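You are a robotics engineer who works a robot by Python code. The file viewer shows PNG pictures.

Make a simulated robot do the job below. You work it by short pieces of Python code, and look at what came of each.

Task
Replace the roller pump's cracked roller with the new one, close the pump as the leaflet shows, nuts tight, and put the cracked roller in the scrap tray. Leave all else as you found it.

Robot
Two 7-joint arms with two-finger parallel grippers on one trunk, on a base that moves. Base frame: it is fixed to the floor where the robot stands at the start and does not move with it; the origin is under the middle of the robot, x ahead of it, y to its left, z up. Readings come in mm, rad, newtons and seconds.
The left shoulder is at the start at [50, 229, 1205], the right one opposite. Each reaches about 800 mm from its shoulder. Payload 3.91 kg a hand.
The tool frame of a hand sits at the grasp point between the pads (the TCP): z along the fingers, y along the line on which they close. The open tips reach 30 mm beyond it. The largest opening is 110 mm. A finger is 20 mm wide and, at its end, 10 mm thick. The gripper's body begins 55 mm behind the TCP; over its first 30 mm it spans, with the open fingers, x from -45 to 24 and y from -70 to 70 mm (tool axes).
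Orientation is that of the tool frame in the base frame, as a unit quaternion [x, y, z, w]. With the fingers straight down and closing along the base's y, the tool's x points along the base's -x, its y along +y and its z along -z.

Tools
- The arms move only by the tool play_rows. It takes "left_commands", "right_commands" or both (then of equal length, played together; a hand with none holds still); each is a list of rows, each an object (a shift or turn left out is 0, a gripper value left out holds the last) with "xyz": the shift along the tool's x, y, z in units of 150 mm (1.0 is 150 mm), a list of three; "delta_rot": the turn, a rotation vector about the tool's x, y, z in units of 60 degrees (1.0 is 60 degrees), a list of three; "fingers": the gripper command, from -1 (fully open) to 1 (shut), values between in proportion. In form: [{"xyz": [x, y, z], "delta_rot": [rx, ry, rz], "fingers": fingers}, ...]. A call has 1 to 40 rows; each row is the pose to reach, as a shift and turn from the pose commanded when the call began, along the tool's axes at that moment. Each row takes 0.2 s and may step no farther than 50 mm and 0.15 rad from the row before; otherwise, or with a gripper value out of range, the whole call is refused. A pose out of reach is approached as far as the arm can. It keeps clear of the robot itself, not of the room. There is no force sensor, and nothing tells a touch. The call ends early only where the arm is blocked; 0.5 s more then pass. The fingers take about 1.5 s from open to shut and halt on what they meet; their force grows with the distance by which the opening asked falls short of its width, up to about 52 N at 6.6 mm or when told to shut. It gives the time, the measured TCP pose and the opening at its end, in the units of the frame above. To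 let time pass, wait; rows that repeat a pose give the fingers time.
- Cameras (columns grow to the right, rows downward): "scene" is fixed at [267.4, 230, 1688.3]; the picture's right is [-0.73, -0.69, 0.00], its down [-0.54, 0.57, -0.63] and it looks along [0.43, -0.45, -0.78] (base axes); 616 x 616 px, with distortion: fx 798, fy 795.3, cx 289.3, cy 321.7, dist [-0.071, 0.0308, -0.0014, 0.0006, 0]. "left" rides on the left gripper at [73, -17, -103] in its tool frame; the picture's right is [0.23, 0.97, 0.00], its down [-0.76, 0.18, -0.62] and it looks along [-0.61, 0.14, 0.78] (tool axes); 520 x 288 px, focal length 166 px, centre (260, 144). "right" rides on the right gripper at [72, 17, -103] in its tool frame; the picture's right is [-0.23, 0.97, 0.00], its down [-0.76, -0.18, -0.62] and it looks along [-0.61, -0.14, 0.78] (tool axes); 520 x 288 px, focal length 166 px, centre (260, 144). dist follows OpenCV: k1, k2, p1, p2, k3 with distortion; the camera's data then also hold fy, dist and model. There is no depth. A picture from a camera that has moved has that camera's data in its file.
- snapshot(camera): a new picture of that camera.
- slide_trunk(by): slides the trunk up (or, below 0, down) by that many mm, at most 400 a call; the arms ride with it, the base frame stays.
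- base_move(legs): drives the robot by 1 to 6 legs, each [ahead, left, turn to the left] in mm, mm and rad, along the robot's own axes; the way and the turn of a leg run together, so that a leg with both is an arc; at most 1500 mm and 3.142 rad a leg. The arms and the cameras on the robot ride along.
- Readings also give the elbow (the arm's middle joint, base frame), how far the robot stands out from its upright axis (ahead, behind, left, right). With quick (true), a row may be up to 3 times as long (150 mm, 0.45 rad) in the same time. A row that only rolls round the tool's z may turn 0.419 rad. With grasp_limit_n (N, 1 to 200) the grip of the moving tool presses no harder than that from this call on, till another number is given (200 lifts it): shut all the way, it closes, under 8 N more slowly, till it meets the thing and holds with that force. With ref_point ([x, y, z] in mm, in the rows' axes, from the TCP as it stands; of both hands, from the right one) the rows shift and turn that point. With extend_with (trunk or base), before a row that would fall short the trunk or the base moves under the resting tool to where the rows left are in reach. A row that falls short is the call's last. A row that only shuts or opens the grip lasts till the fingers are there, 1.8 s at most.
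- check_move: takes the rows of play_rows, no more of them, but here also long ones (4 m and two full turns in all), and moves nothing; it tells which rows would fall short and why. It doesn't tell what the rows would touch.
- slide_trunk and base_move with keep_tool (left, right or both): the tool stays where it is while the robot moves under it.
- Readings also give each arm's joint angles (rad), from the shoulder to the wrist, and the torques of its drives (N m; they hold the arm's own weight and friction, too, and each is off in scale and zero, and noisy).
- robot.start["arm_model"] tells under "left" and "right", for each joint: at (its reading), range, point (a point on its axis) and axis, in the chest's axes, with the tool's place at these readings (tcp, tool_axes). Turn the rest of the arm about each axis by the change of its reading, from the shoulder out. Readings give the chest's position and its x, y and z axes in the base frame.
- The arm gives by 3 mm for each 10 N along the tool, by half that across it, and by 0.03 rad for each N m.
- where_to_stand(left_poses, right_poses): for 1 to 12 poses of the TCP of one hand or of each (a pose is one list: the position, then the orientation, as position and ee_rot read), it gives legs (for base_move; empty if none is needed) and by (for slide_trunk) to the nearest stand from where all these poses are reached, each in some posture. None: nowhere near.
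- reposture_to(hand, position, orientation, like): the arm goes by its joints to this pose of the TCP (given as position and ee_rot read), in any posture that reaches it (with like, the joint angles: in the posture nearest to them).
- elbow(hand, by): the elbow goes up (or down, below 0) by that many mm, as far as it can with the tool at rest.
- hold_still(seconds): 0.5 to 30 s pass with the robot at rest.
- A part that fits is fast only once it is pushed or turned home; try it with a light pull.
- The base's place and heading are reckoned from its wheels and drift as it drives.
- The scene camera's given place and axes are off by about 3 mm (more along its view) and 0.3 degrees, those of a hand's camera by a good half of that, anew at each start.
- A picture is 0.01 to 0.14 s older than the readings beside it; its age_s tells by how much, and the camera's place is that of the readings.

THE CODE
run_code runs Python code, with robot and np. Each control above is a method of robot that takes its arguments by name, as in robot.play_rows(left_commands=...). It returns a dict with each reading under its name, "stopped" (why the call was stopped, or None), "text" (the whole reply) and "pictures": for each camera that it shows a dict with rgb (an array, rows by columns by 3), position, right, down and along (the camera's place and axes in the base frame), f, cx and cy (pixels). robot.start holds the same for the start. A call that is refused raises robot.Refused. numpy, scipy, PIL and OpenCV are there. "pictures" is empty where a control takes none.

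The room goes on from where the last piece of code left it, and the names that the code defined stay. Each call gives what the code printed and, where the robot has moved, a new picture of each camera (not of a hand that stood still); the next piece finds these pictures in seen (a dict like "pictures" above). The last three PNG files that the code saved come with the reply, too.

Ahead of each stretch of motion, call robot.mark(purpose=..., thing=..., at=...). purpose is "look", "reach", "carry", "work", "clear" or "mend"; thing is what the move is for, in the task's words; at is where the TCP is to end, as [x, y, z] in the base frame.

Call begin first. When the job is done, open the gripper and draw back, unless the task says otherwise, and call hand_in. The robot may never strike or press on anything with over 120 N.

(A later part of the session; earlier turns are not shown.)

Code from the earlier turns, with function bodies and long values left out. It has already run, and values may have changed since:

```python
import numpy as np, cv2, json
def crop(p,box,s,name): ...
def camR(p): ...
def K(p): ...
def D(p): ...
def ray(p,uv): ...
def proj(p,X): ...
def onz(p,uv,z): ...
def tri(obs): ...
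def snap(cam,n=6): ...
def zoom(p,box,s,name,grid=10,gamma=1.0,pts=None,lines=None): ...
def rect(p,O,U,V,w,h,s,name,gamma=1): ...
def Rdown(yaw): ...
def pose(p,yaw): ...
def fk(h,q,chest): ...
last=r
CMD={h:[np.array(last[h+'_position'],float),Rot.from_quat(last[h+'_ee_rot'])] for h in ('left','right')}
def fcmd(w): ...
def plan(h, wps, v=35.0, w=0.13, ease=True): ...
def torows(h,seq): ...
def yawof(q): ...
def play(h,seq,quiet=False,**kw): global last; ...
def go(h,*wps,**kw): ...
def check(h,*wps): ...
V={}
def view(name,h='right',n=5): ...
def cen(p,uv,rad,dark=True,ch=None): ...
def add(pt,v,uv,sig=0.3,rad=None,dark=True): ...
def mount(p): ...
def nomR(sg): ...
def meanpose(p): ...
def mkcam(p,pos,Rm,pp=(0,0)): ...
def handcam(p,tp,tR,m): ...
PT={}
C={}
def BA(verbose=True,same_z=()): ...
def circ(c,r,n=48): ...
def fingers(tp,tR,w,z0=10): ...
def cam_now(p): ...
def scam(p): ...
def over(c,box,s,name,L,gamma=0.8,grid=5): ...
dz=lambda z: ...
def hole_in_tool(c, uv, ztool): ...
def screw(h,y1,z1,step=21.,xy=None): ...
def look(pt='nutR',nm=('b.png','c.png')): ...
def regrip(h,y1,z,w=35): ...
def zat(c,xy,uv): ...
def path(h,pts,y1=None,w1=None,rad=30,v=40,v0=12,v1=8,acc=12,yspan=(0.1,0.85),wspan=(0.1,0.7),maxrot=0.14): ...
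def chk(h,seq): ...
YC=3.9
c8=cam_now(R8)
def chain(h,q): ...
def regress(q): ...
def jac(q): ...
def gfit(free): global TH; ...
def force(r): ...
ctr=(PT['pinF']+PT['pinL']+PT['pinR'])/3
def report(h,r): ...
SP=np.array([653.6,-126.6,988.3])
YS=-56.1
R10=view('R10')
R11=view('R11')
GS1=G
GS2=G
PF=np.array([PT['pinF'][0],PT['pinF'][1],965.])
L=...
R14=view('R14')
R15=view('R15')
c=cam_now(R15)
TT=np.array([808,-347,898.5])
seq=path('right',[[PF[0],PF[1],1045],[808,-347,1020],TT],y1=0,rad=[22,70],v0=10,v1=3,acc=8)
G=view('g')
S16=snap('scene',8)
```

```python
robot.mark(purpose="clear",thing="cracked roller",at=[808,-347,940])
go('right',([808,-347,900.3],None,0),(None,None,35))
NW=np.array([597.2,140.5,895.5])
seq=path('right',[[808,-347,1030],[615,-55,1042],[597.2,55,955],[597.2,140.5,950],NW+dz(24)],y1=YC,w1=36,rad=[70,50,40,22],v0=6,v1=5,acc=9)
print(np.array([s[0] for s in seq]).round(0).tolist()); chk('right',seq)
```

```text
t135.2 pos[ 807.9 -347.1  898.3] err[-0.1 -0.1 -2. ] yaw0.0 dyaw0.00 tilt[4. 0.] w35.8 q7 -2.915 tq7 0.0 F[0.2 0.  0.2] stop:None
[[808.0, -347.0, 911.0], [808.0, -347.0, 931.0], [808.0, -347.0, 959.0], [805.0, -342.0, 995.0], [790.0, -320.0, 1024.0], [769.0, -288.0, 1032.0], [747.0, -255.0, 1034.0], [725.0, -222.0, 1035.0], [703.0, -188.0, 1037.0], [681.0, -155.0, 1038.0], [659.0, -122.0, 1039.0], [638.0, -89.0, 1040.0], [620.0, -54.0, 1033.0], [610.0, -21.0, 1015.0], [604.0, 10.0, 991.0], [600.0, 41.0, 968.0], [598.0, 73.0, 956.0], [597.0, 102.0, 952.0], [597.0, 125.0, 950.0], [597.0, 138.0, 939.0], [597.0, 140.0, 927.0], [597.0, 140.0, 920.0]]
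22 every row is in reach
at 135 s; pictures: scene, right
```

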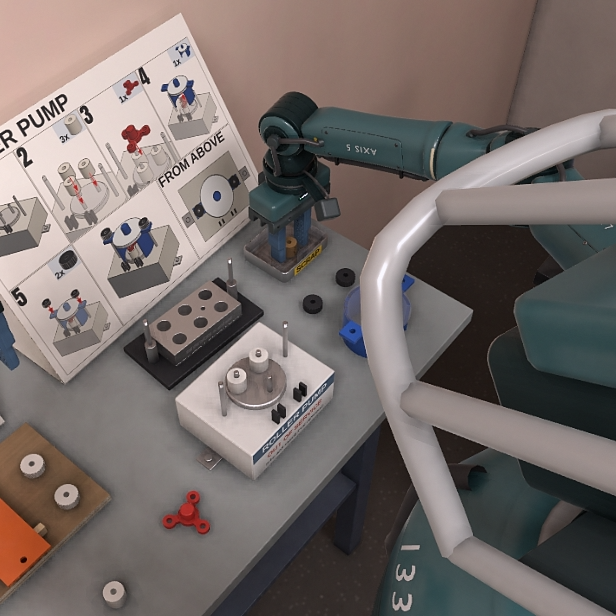

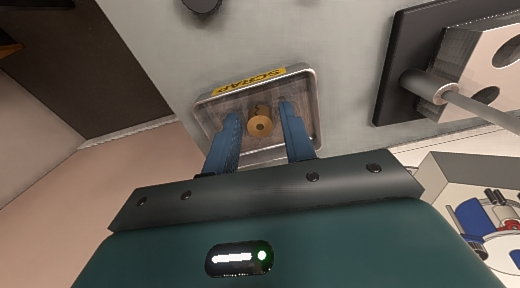

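```python
robot.mark(purpose="reach",thing="new roller",at=NW.tolist())
play('right',seq)
R17=view('R17'); c=cam_now(R17); print(meanpose(R17)[0],last['right_elbow'])
u=cen(R17,proj(c,PT['new']),6); print(u,onz(c,u,881),onz(c,u,882))
over(c,(210,70,310,160),10,'a.png',[circ(PT['new'],10.5),circ(PT['new']-dz(21),10.5),circ(PT['new'],3)],gamma=0.9)
```

```text
t140.0 pos[594.6 140.1 918.2] err[-2.6 -0.4 -1.3] yaw3.9 dyaw0.11 tilt[-0.  2.] w35.8 q7 -1.707 tq7 0.05 F[-0.  -0.1  0.7] stop:None
[595.53057869 140.33294606 917.98763205] [554.7, -155.9, 1146.3]
(np.float64(260.08), np.float64(113.26)) [596.86980582 141.10744023 881.        ] [596.33841585 141.18570985 882.        ]
at 140 s; pictures: scene, right, a.png
```

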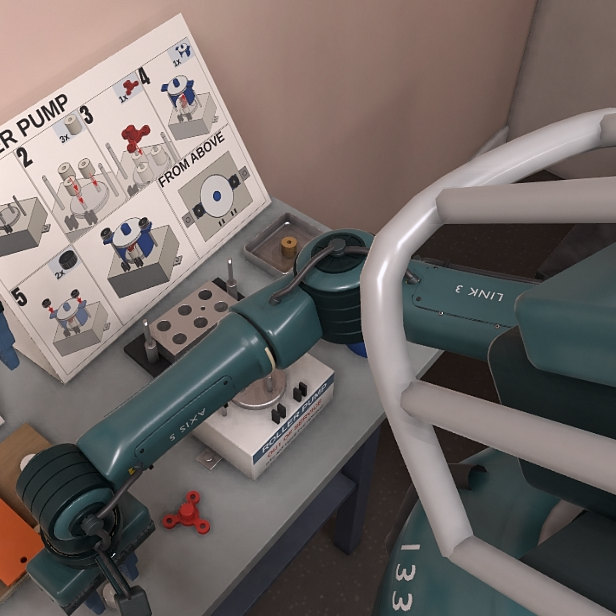

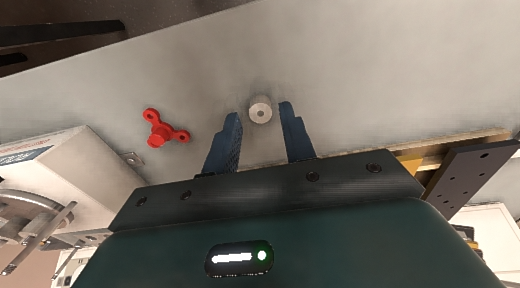

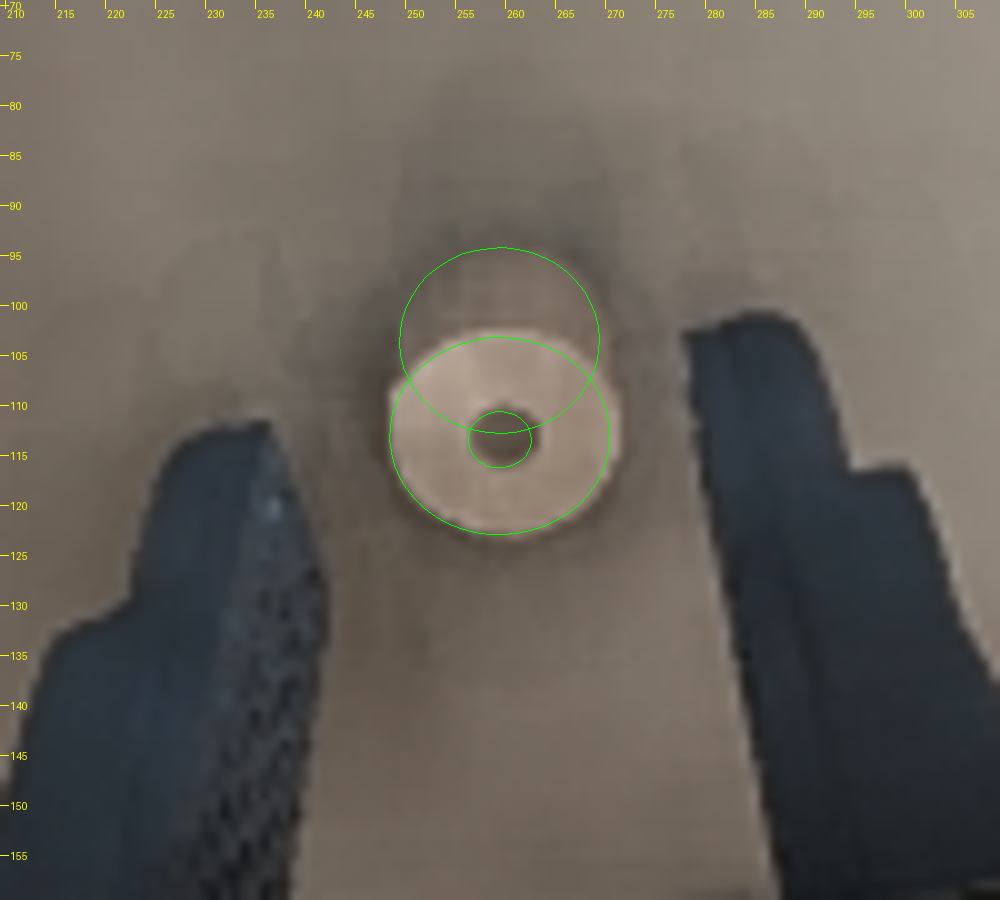

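```python
NW=np.array([598,141.2,896.5])
go('right',(NW+dz(4),None,35,10),(NW,None,34,4),(None,None,0))
R18=view('R18'); print(meanpose(R18)[0])
uN=cen(R18,(259.7,125),6); uO=cen(R15,(259.7,125.3),6)
zt=meanpose(R18)[0][2]-881.8
print(uN,uO,zt,hole_in_tool(R18,uN,zt),hole_in_tool(R15,uO,14))
zoom(R18,(225,90,295,150),12,'a.png',gamma=0.9,grid=5)
robot.mark(purpose="carry",thing="new roller",at=PF.tolist())
seq=path('right',[[598,141.2,950],[597.2,55,958],[610,-50,1045],[PF[0],PF[1],1045],[PF[0]+0.5,PF[1]+0.5,1000]],rad=[25,40,40,25],v0=6,v1=3,acc=8)
print(np.array([s[0] for s in seq]).round(0).tolist()); chk('right',seq)
```

```text
t141.5 pos[596.8 140.9 894.5] err[-1.2 -0.3 -2. ] yaw3.9 dyaw0.11 tilt[-0.  2.] w20.1 q7 -1.724 tq7 -0.02 F[ 0.4 -0.  -0.1] stop:None
[596.65155487 140.87527428 894.93820169]
(np.float64(260.52), np.float64(125.84)) (np.float64(259.72), np.float64(125.48)) 13.13820169485075 [-0.37467067  1.14468638 13.13820169] [-0.41054803  0.45161616 14.        ]
[[598.0, 141.0, 906.0], [598.0, 141.0, 924.0], [598.0, 132.0, 947.0], [598.0, 99.0, 954.0], [598.0, 61.0, 962.0], [601.0, 27.0, 982.0], [604.0, -4.0, 1007.0], [608.0, -34.0, 1030.0], [614.0, -64.0, 1042.0], [622.0, -92.0, 1045.0], [628.0, -115.0, 1043.0], [631.0, -126.0, 1030.0], [632.0, -127.0, 1015.0], [632.0, -127.0, 1005.0], [632.0, -127.0, 1000.0]]
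15 every row is in reach
at 142 s; pictures: scene, right, a.png
```

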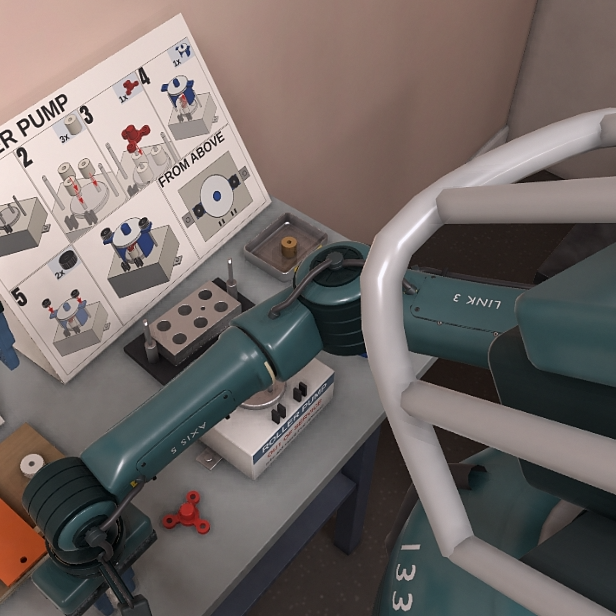

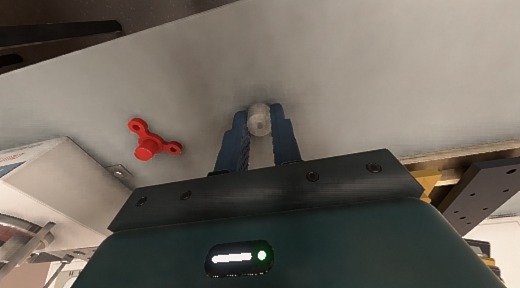

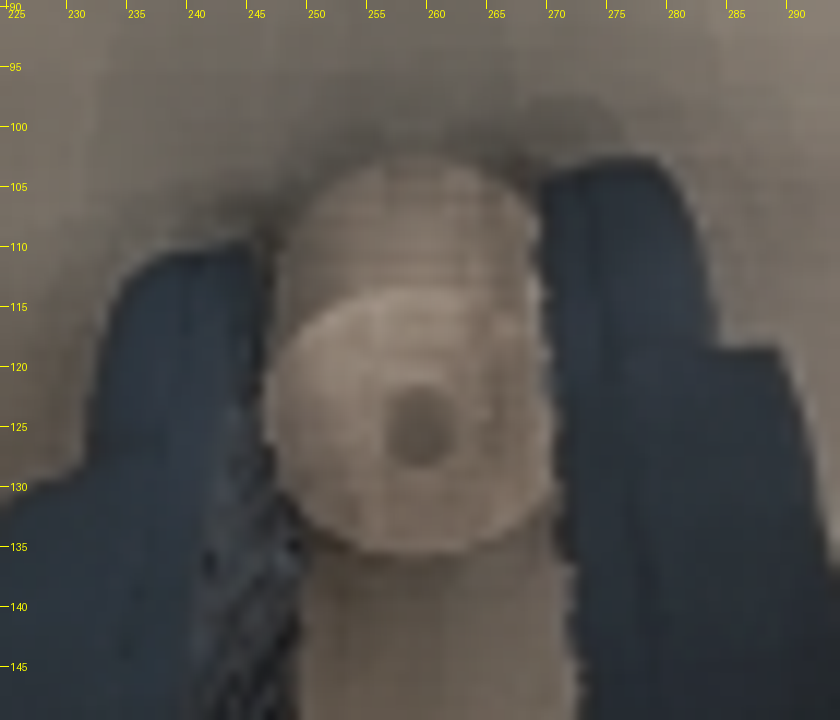

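```python
play('right',seq)
R19=view('R19'); c=cam_now(R19); print(meanpose(R19)[0])
S19=snap('scene',6)
over(c,(215,70,305,150),11,'a.png',[circ([*PT['pinF'][:2],928.5],2.7),circ([*ctr[:2],928.5],34)],gamma=0.9)
over(scam(S19),(235,345,300,410),13,'b.png',[circ([*PT['pinF'][:2],z],rr) for z,rr in ((928,2.5),(964.5,11))],gamma=0.8)
```

```text
t145.0 pos[ 631.6 -127.1  998.9] err[-0.5  0.2 -1.1] yaw3.9 dyaw0.11 tilt[-0.  2.] w20.1 q7 -1.972 tq7 -0.04 F[ 0.7  0.3 -0.8] stop:None
[ 631.87406494 -128.04303005  998.90053558]
at 145 s; pictures: scene, right, a.png, b.png
```

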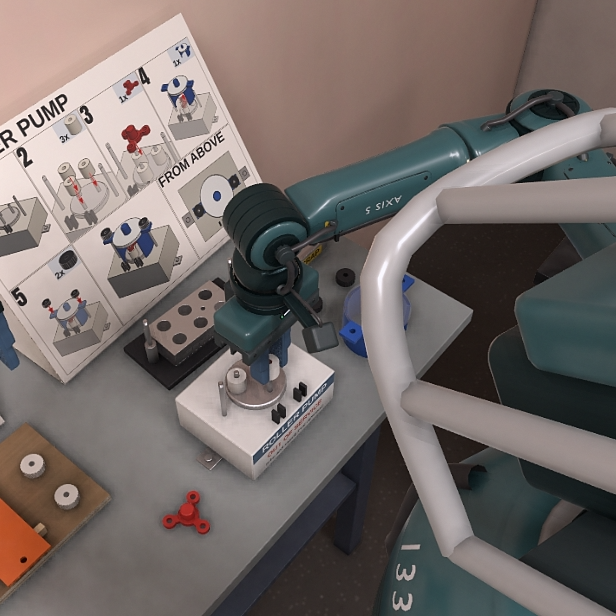

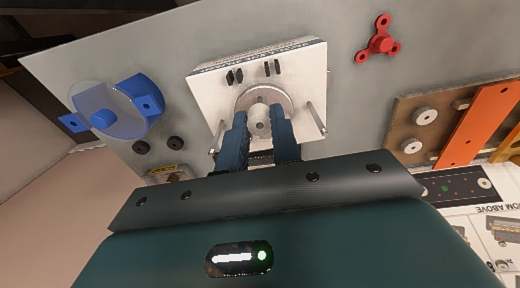

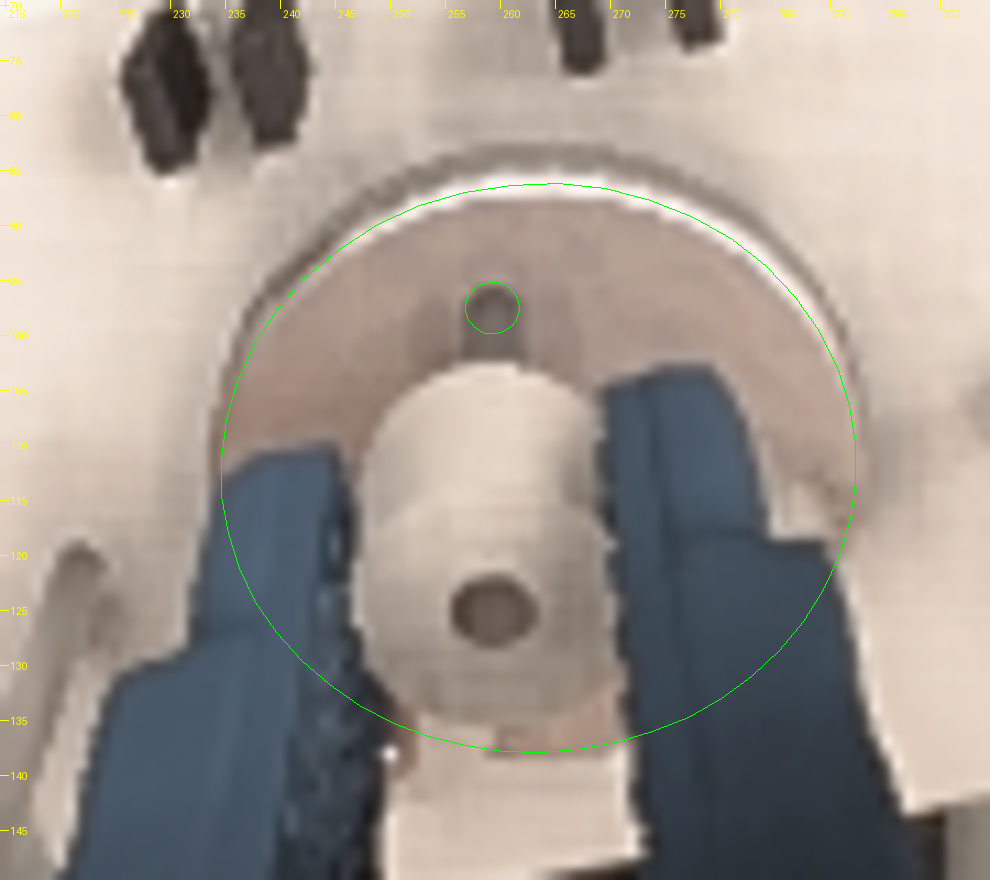

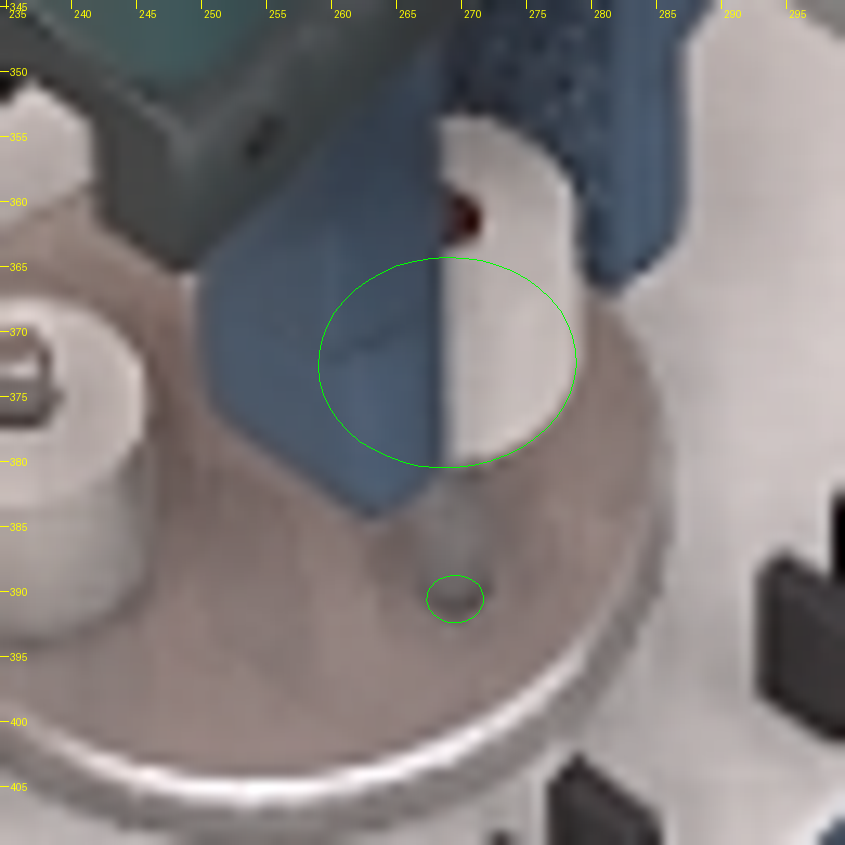

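```python
p0=CMD['right'][0].copy(); xy=p0[:2]+np.array([-0.4,0.0])
r=go('right',([*xy,989.5],None,0,3.6))
if force(r)[2]<3.5:
    r=go('right',([*xy,968],None,0,7),([*xy,963],None,0,2.5))
G=view('g'); del V['g']; c=cam_now(G); print(meanpose(G)[0])
over(c,(215,80,305,160),11,'a.png',[circ([*PT['pinF'][:2],950],11)],gamma=0.9)
over(scam(snap('scene',5)),(235,345,300,410),13,'b.png',[circ([*PT['pinF'][:2],z],rr) for z,rr in ((928.5,11),(950,11))],gamma=0.8)
```

```text
t145.9 pos[ 631.2 -127.7  989.6] err[-0.5 -0.4  0.1] yaw3.9 dyaw0.11 tilt[0. 0.] w20.1 q7 -1.969 tq7 0.02 F[ 1.  -1.2  2. ] stop:None
t147.5 pos[ 632.7 -128.3  963.1] err[ 1.  -1.   0.1] yaw3.9 dyaw0.11 tilt[-0.  2.] w20.1 q7 -1.977 tq7 0.01 F[ 0.4 -0.8  1.3] stop:None
[ 632.91676125 -128.01537583  962.94789314]
at 148 s; pictures: scene, right, a.png, b.png
```

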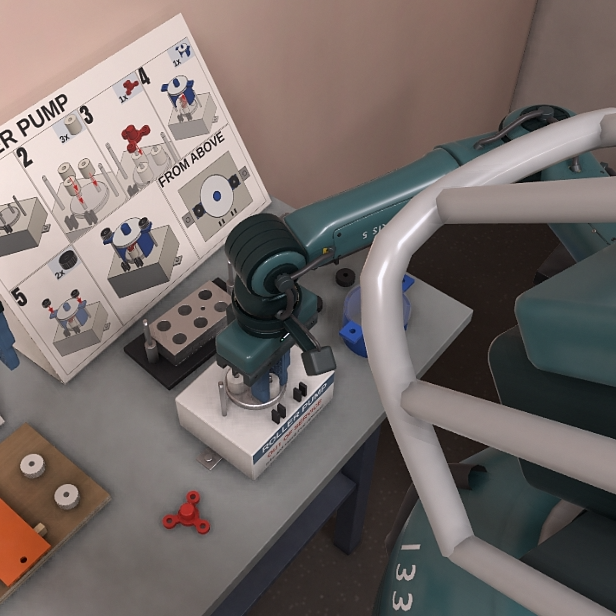

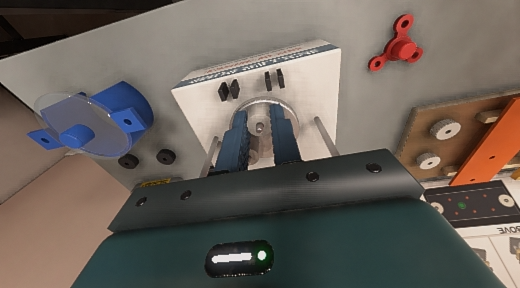

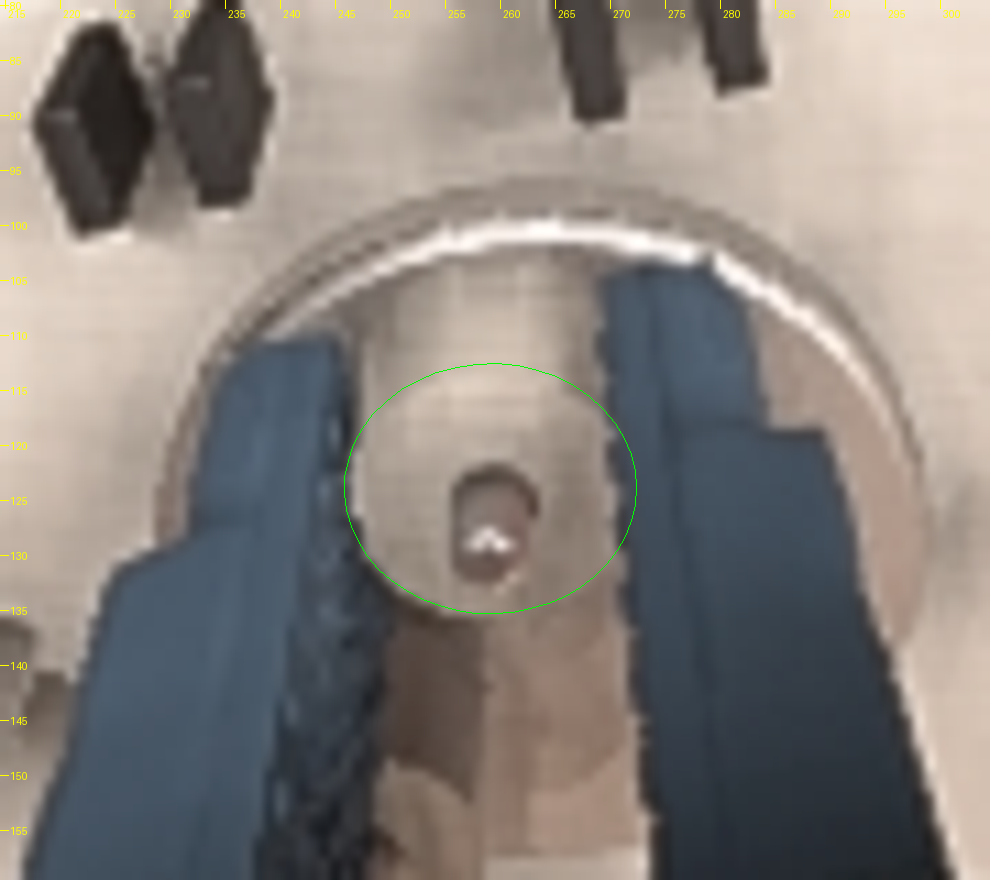

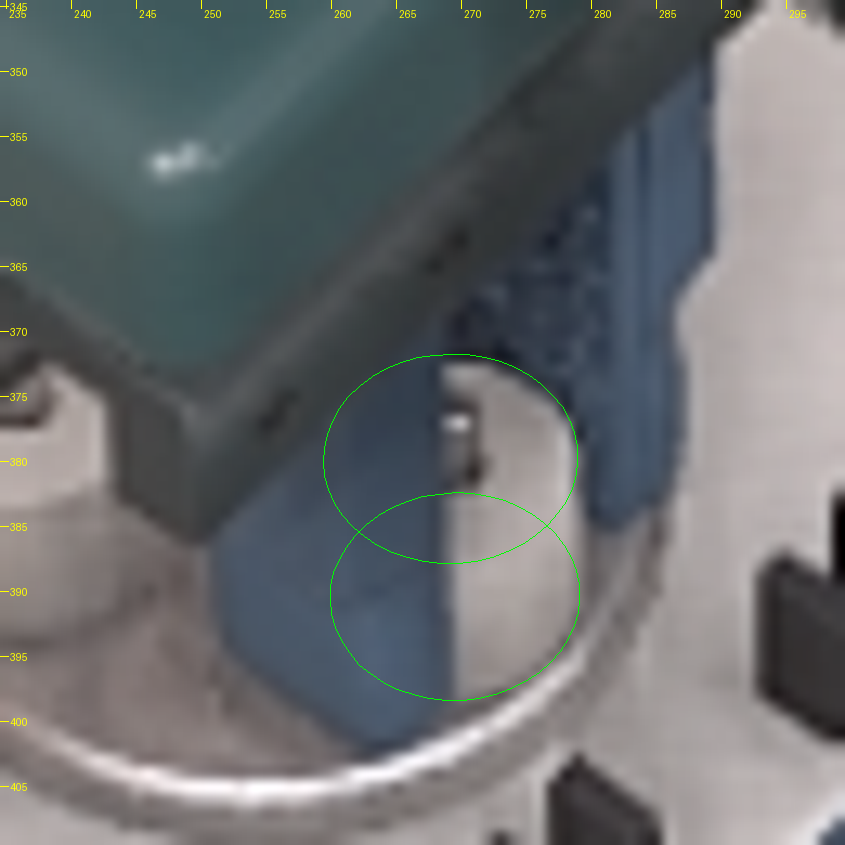

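```python
robot.mark(purpose="clear",thing="new roller",at=[PF[0],PF[1],1000])
go('right',(None,None,34))
TS=np.array([611.6,25.3,900.0])
robot.mark(purpose="reach",thing="red spider",at=TS.tolist())
seq=path('right',[[*xy,1042],[TS[0],TS[1],1038],TS+dz(10)],y1=YS,w1=27,rad=[30,55],v0=5,v1=3,acc=8,yspan=(0.17,0.85),wspan=(0.2,0.7))
print(np.array([s[0] for s in seq]).round(0).tolist())
play('right',seq)
G=view('g'); del V['g']; c=cam_now(G); print(meanpose(G)[0])
zoom(G,(215,70,305,150),11,'a.png',gamma=0.8,grid=5)
zoom(GS2,(215,70,305,150),11,'b.png',gamma=0.8,grid=5)
over(scam(snap('scene',5)),(235,345,300,410),13,'c.png',[circ([*PT['pinF'][:2],z],rr) for z,rr in ((928.5,11),(950,11))],gamma=0.8)
```

```text
t148.5 pos[ 632.6 -128.3  963.1] err[ 0.9 -1.   0.1] yaw3.9 dyaw0.11 tilt[-0.  2.] w34.1 q7 -1.977 tq7 -0.04 F[ 0.2  0.2 -0.7] stop:None
[[632.0, -127.0, 972.0], [632.0, -127.0, 989.0], [632.0, -127.0, 1013.0], [630.0, -114.0, 1038.0], [626.0, -85.0, 1041.0], [622.0, -56.0, 1040.0], [618.0, -27.0, 1039.0], [615.0, 1.0, 1032.0], [612.0, 20.0, 1011.0], [612.0, 25.0, 983.0], [612.0, 25.0, 959.0], [612.0, 25.0, 940.0], [612.0, 25.0, 925.0], [612.0, 25.0, 915.0], [612.0, 25.0, 910.0]]
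t151.9 pos[609.8  24.5 909.7] err[-1.8 -0.8 -0.3] yaw-56.1 dyaw0.25 tilt[ 1. -3.] w26.9 q7 -0.695 tq7 0.0 F[0.1 0.1 0.1] stop:None
[609.96331542  24.69169005 909.17815878]
at 152 s; pictures: scene, right, a.png, b.png, c.png
```

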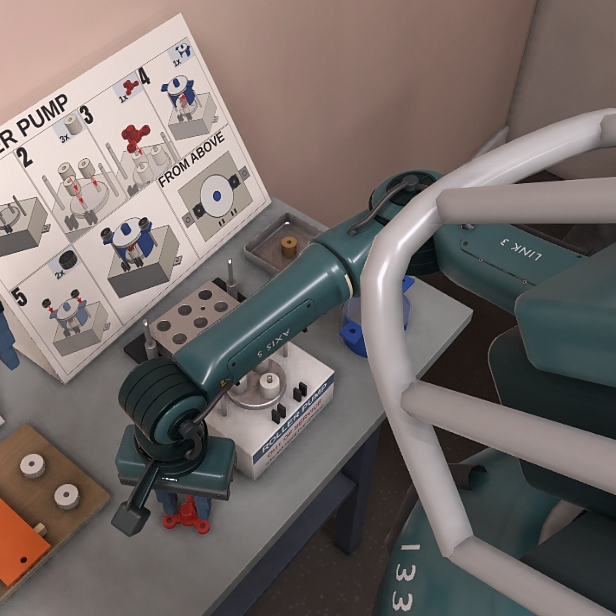

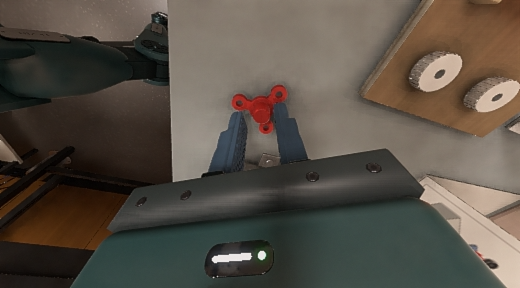

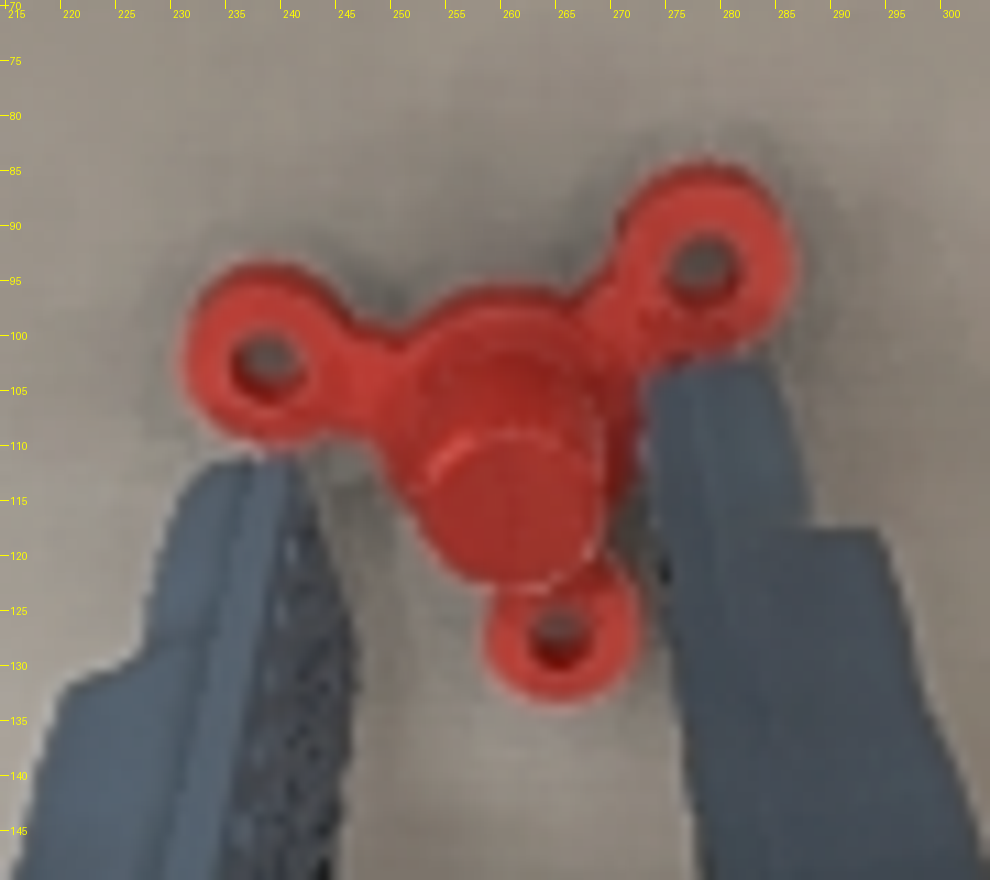

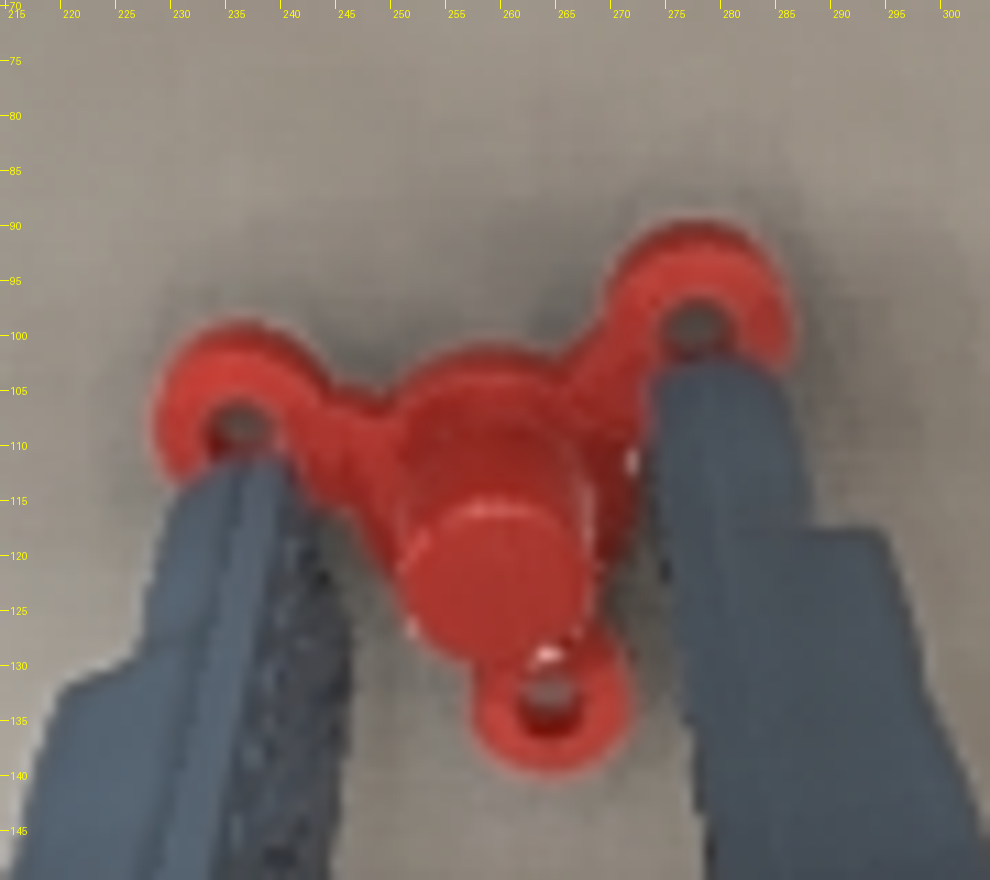

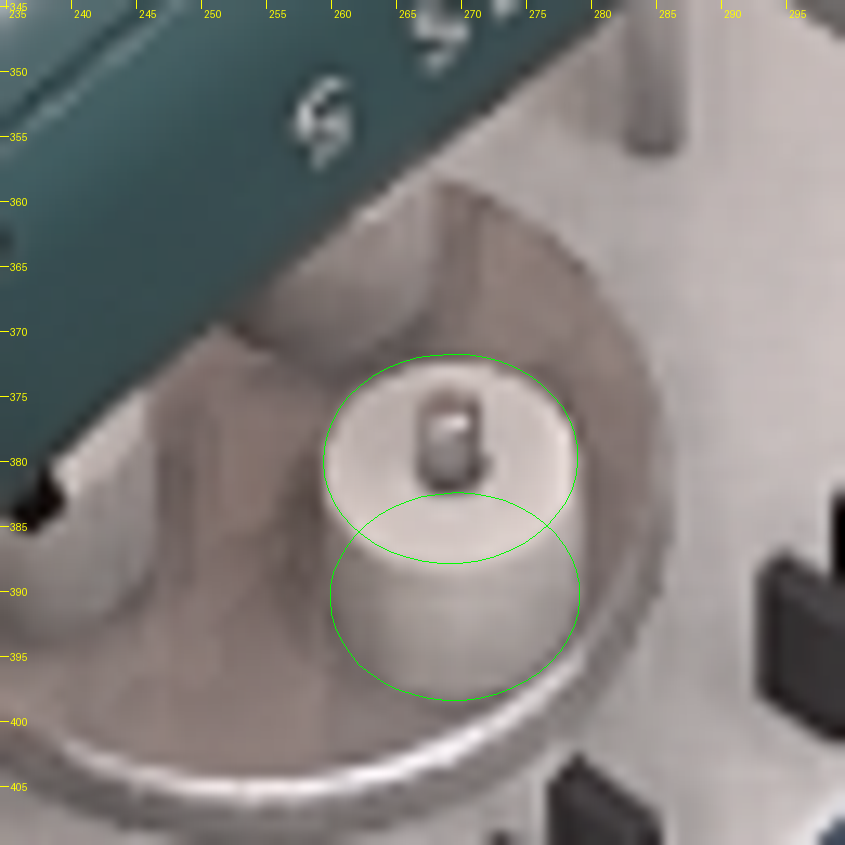

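```python
red=lambda a:a[...,0]-(a[...,1]+a[...,2])/2
hs=[cen(G,u,5,True,red) for u in [(239,102.5),(278.5,94.3),(265.5,127.3)]]; print(hs)
H=np.array([onz(c,u,866.5) for u in hs]); cs=H.mean(0); print(H,cs,[(np.linalg.norm(h-cs).round(2),np.degrees(np.arctan2(*(h-cs)[1::-1])).round(1)) for h in H])
d=cs[:2]-meanpose(G)[0][:2]; print(d)
tgt=np.array([*(CMD['right'][0][:2]+d),900.2])
go('right',(tgt,None,26,4),(None,None,0))
R20=view('R20'); print(meanpose(R20)[0])
for im in (GS1,R11,R20): print([cen(im,u,4.7,True,red) for u in [(236.3,108.2),(277.7,99.2)]])
zoom(R20,(215,70,305,150),11,'a.png',gamma=0.8,grid=5)
zoom(GS1,(215,70,305,150),11,'b.png',gamma=0.8,grid=5)
```

```text
[(np.float64(238.91), np.float64(102.44)), (np.float64(278.43), np.float64(93.93)), (np.float64(265.36), np.float64(126.32))]
[[589.52806273  24.38451466 866.5       ]
 [620.85849116  45.43007163 866.5       ]
 [623.06345361   8.68305024 866.5       ]] [611.1500025   26.16587884 866.5       ] [(np.float64(21.7), np.float64(-175.3)), (np.float64(21.57), np.float64(63.3)), (np.float64(21.16), np.float64(-55.7))]
[1.18668708 1.4741888 ]
t153.8 pos[613.4  26.  900.6] err[ 0.6 -0.8  0.4] yaw-56.1 dyaw0.25 tilt[-2. -4.] w14.2 q7 -0.705 tq7 -0.04 F[0.3 0.2 0.1] stop:None
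[613.37455579  25.92316016 900.15512467]
[(np.float64(238.22), np.float64(109.43)), (np.float64(277.64), np.float64(99.01))]
[(np.float64(238.54), np.float64(110.59)), (np.float64(277.53), np.float64(98.86))]
[(np.float64(237.07), np.float64(108.08)), (np.float64(277.65), np.float64(98.79))]
at 154 s; pictures: scene, right, a.png, b.png
```

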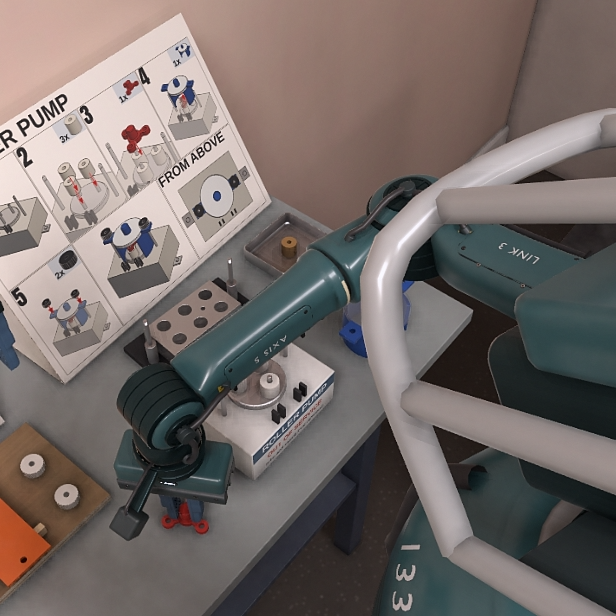

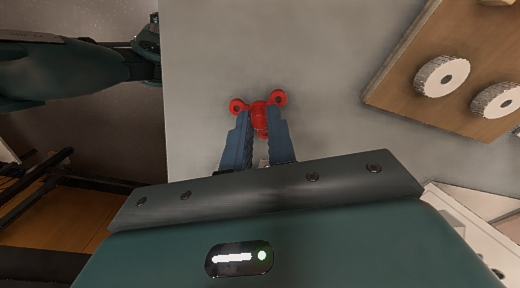

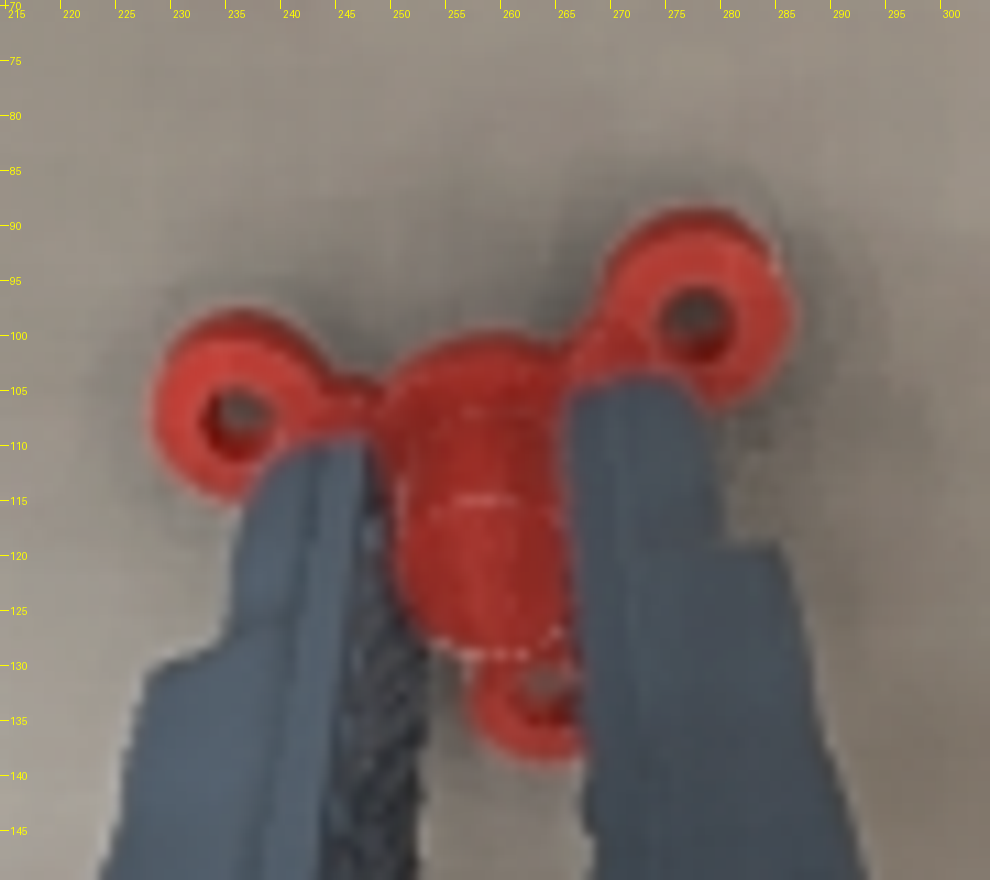

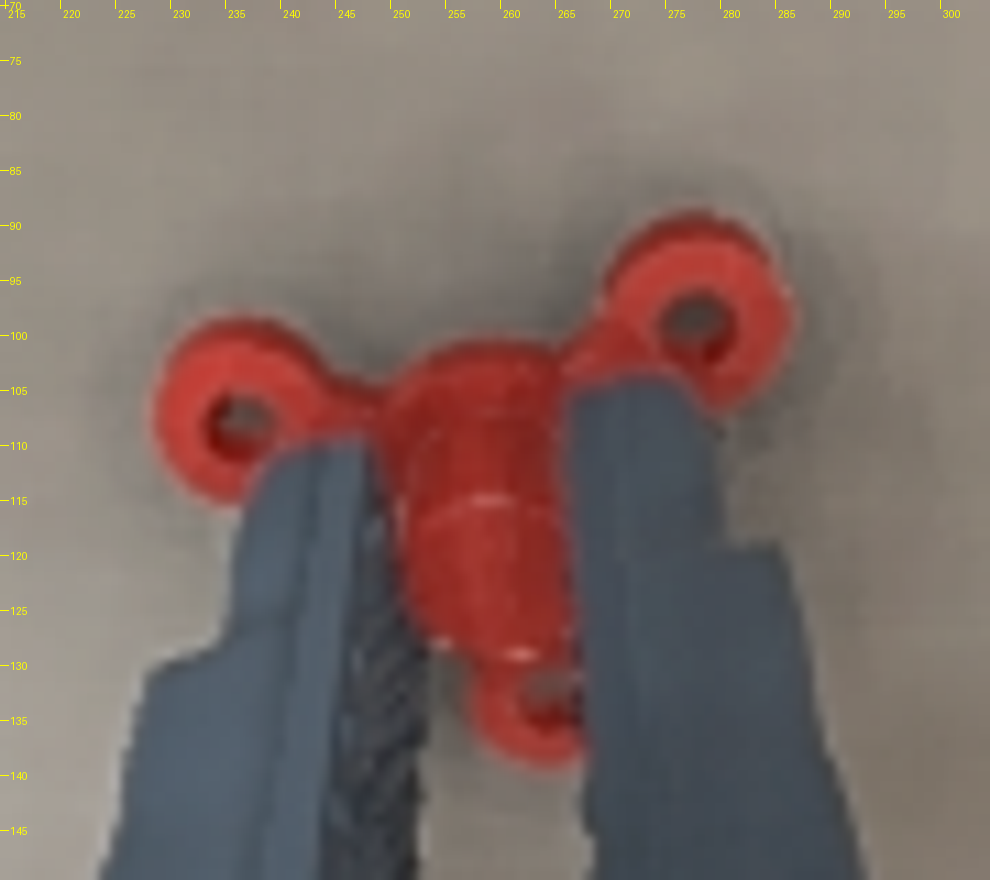

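```python
robot.mark(purpose="carry",thing="red spider",at=SP.tolist())
hv=np.array([653.9,-126.3,1002.])
seq=path('right',[[*CMD['right'][0][:2],1040],[hv[0],hv[1],1047],hv],rad=[55,25],v0=6,v1=3,acc=8)
print(np.array([s[0] for s in seq]).round(0).tolist())
play('right',seq)
R21=view('R21'); c=cam_now(R21); tp,tR=meanpose(R21); print(tp)
S21=snap('scene',8)
# holes of the spider in the tool frame, from the picture in which it sat on the pins
def intool(p,uv,z): return hole_in_tool(p,uv,z)
z10=meanpose(R10)[0][2]-955.4
HT=np.array([intool(R21,u,z10) for u in [(236.2,107.9),(277.6,98.9),(264.0,132.6)]]); print(HT)
HW=tp+tR.apply(HT); print(HW[:,:2]-np.array([PT[k][:2] for k in ('pinF','pinL','pinR')]))
Lp=[circ([*PT[k][:2],HW[0,2]],3.2) for k in ('pinF','pinL','pinR')]+[circ([*PT[k][:2],HW[0,2]],7.7) for k in ('pinF','pinL','pinR')]+[circ([*PT[k][:2],949.5],11) for k in ('pinF','pinL')]
over(c,(215,70,305,150),11,'a.png',Lp,gamma=0.8)
over(scam(S21),(220,335,290,405),14,'b.png',Lp,gamma=0.8)
```

```text
[[613.0, 27.0, 910.0], [613.0, 27.0, 926.0], [613.0, 27.0, 950.0], [613.0, 27.0, 980.0], [614.0, 20.0, 1016.0], [622.0, -7.0, 1039.0], [631.0, -40.0, 1043.0], [639.0, -70.0, 1044.0], [646.0, -95.0, 1046.0], [651.0, -116.0, 1043.0], [654.0, -126.0, 1029.0], [654.0, -126.0, 1016.0], [654.0, -126.0, 1007.0], [654.0, -126.0, 1002.0]]
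t157.0 pos[ 654.5 -126.4 1001.1] err[ 0.6 -0.1 -0.9] yaw-56.1 dyaw0.25 tilt[-2. -4.] w14.2 q7 -0.986 tq7 -0.03 F[-0.  -0.1  0.7] stop:None
[ 654.7704135  -125.9977081  1001.66814156]
[[ 10.52186712 -18.96473172  33.83781795]
 [ 10.54549378  19.09882947  33.83781795]
 [-21.87146592  -0.04677959  33.83781795]]
[[ 1.49644647 -0.31105911]
 [ 1.36856844  0.01091142]
 [ 1.06718799  0.20824129]]
at 157 s; pictures: scene, right, a.png, b.png
```

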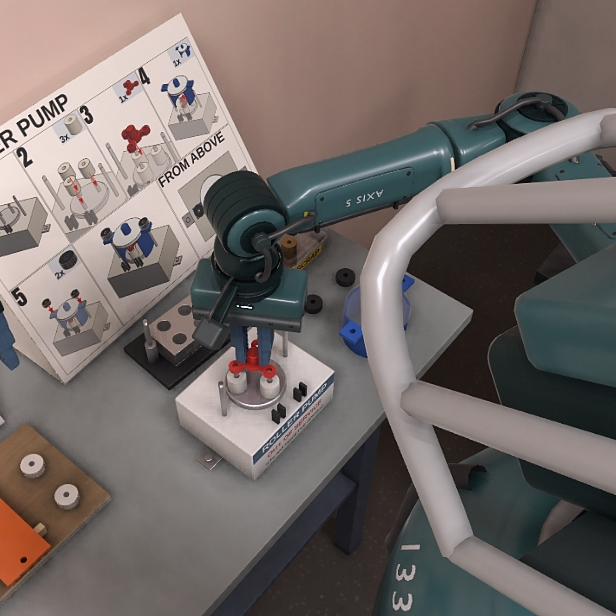

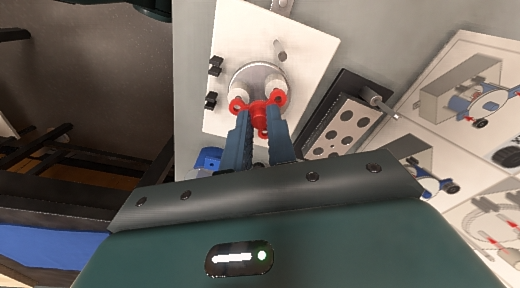

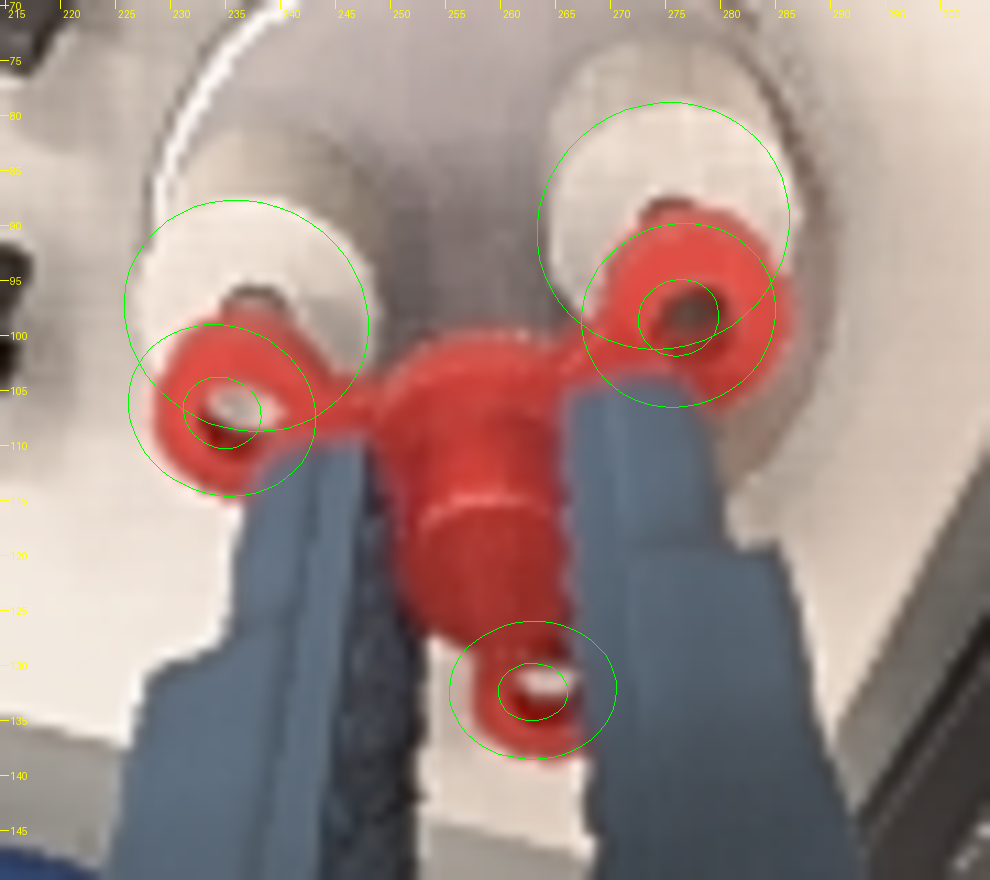

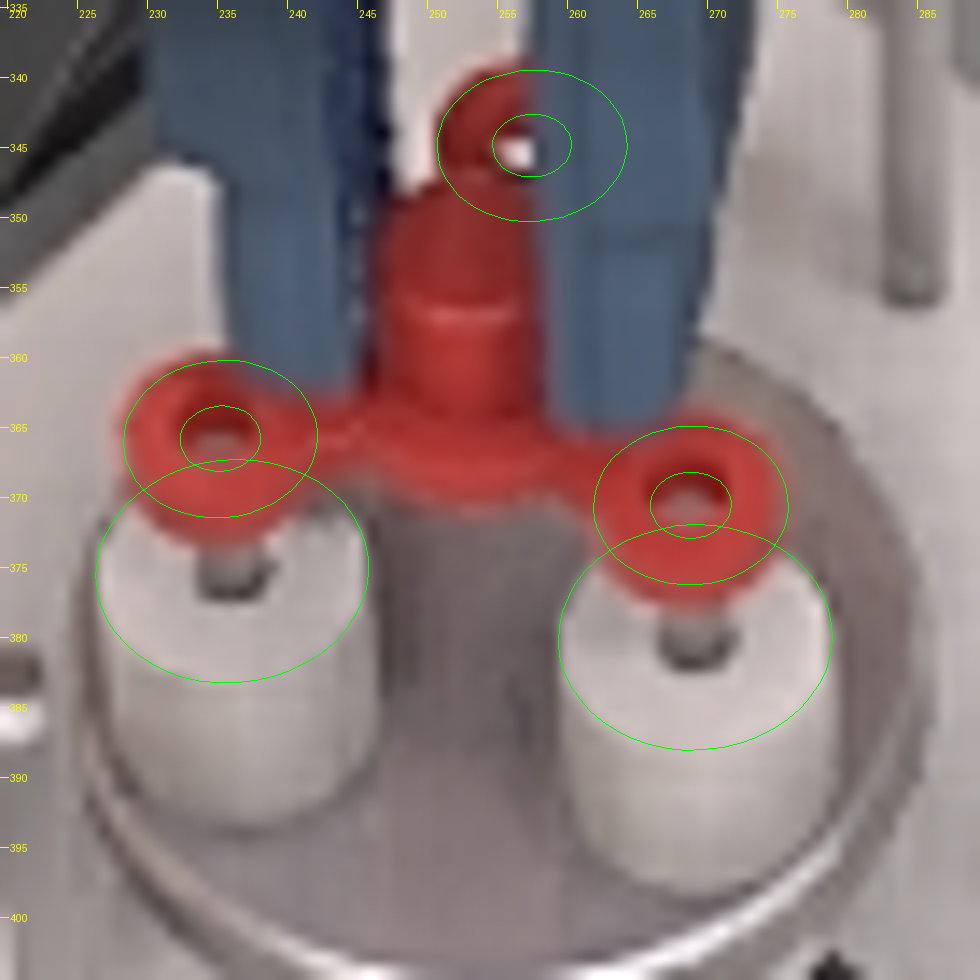

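```python
xy=hv[:2]+np.array([-0.7,-0.1])
r=go('right',([*xy,999],None,0,3.2),([*xy,994],None,0,2.5))
if force(r)[2]<3.5:
    r=go('right',([*xy,987],None,0,2.5))
G=view('g'); del V['g']; c=cam_now(G); print(meanpose(G)[0])
Lp=[circ([*PT[k][:2],955.4],3.2) for k in ('pinF','pinL','pinR')]+[circ([*PT[k][:2],955.4],7.7) for k in ('pinF','pinL','pinR')]
over(c,(215,70,305,150),11,'a.png',Lp,gamma=0.8)
over(scam(snap('scene',6)),(220,335,290,405),14,'b.png',Lp,gamma=0.8)
```

```text
t157.9 pos[ 654.3 -127.7  993.5] err[ 1.1 -1.3 -0.5] yaw-56.1 dyaw0.25 tilt[-0. -4.] w14.2 q7 -0.986 tq7 -0.03 F[ 0.1 -0.2 -0. ] stop:None
t158.9 pos[ 652.9 -127.2  988.3] err[-0.3 -0.8  1.3] yaw-56.1 dyaw0.05 tilt[ 2. -1.] w14.2 q7 -0.983 tq7 -0.02 F[1.7 1.6 3.4] stop:None
[ 652.7884545  -127.16358779  988.57091546]
at 159 s; pictures: scene, right, a.png, b.png
```

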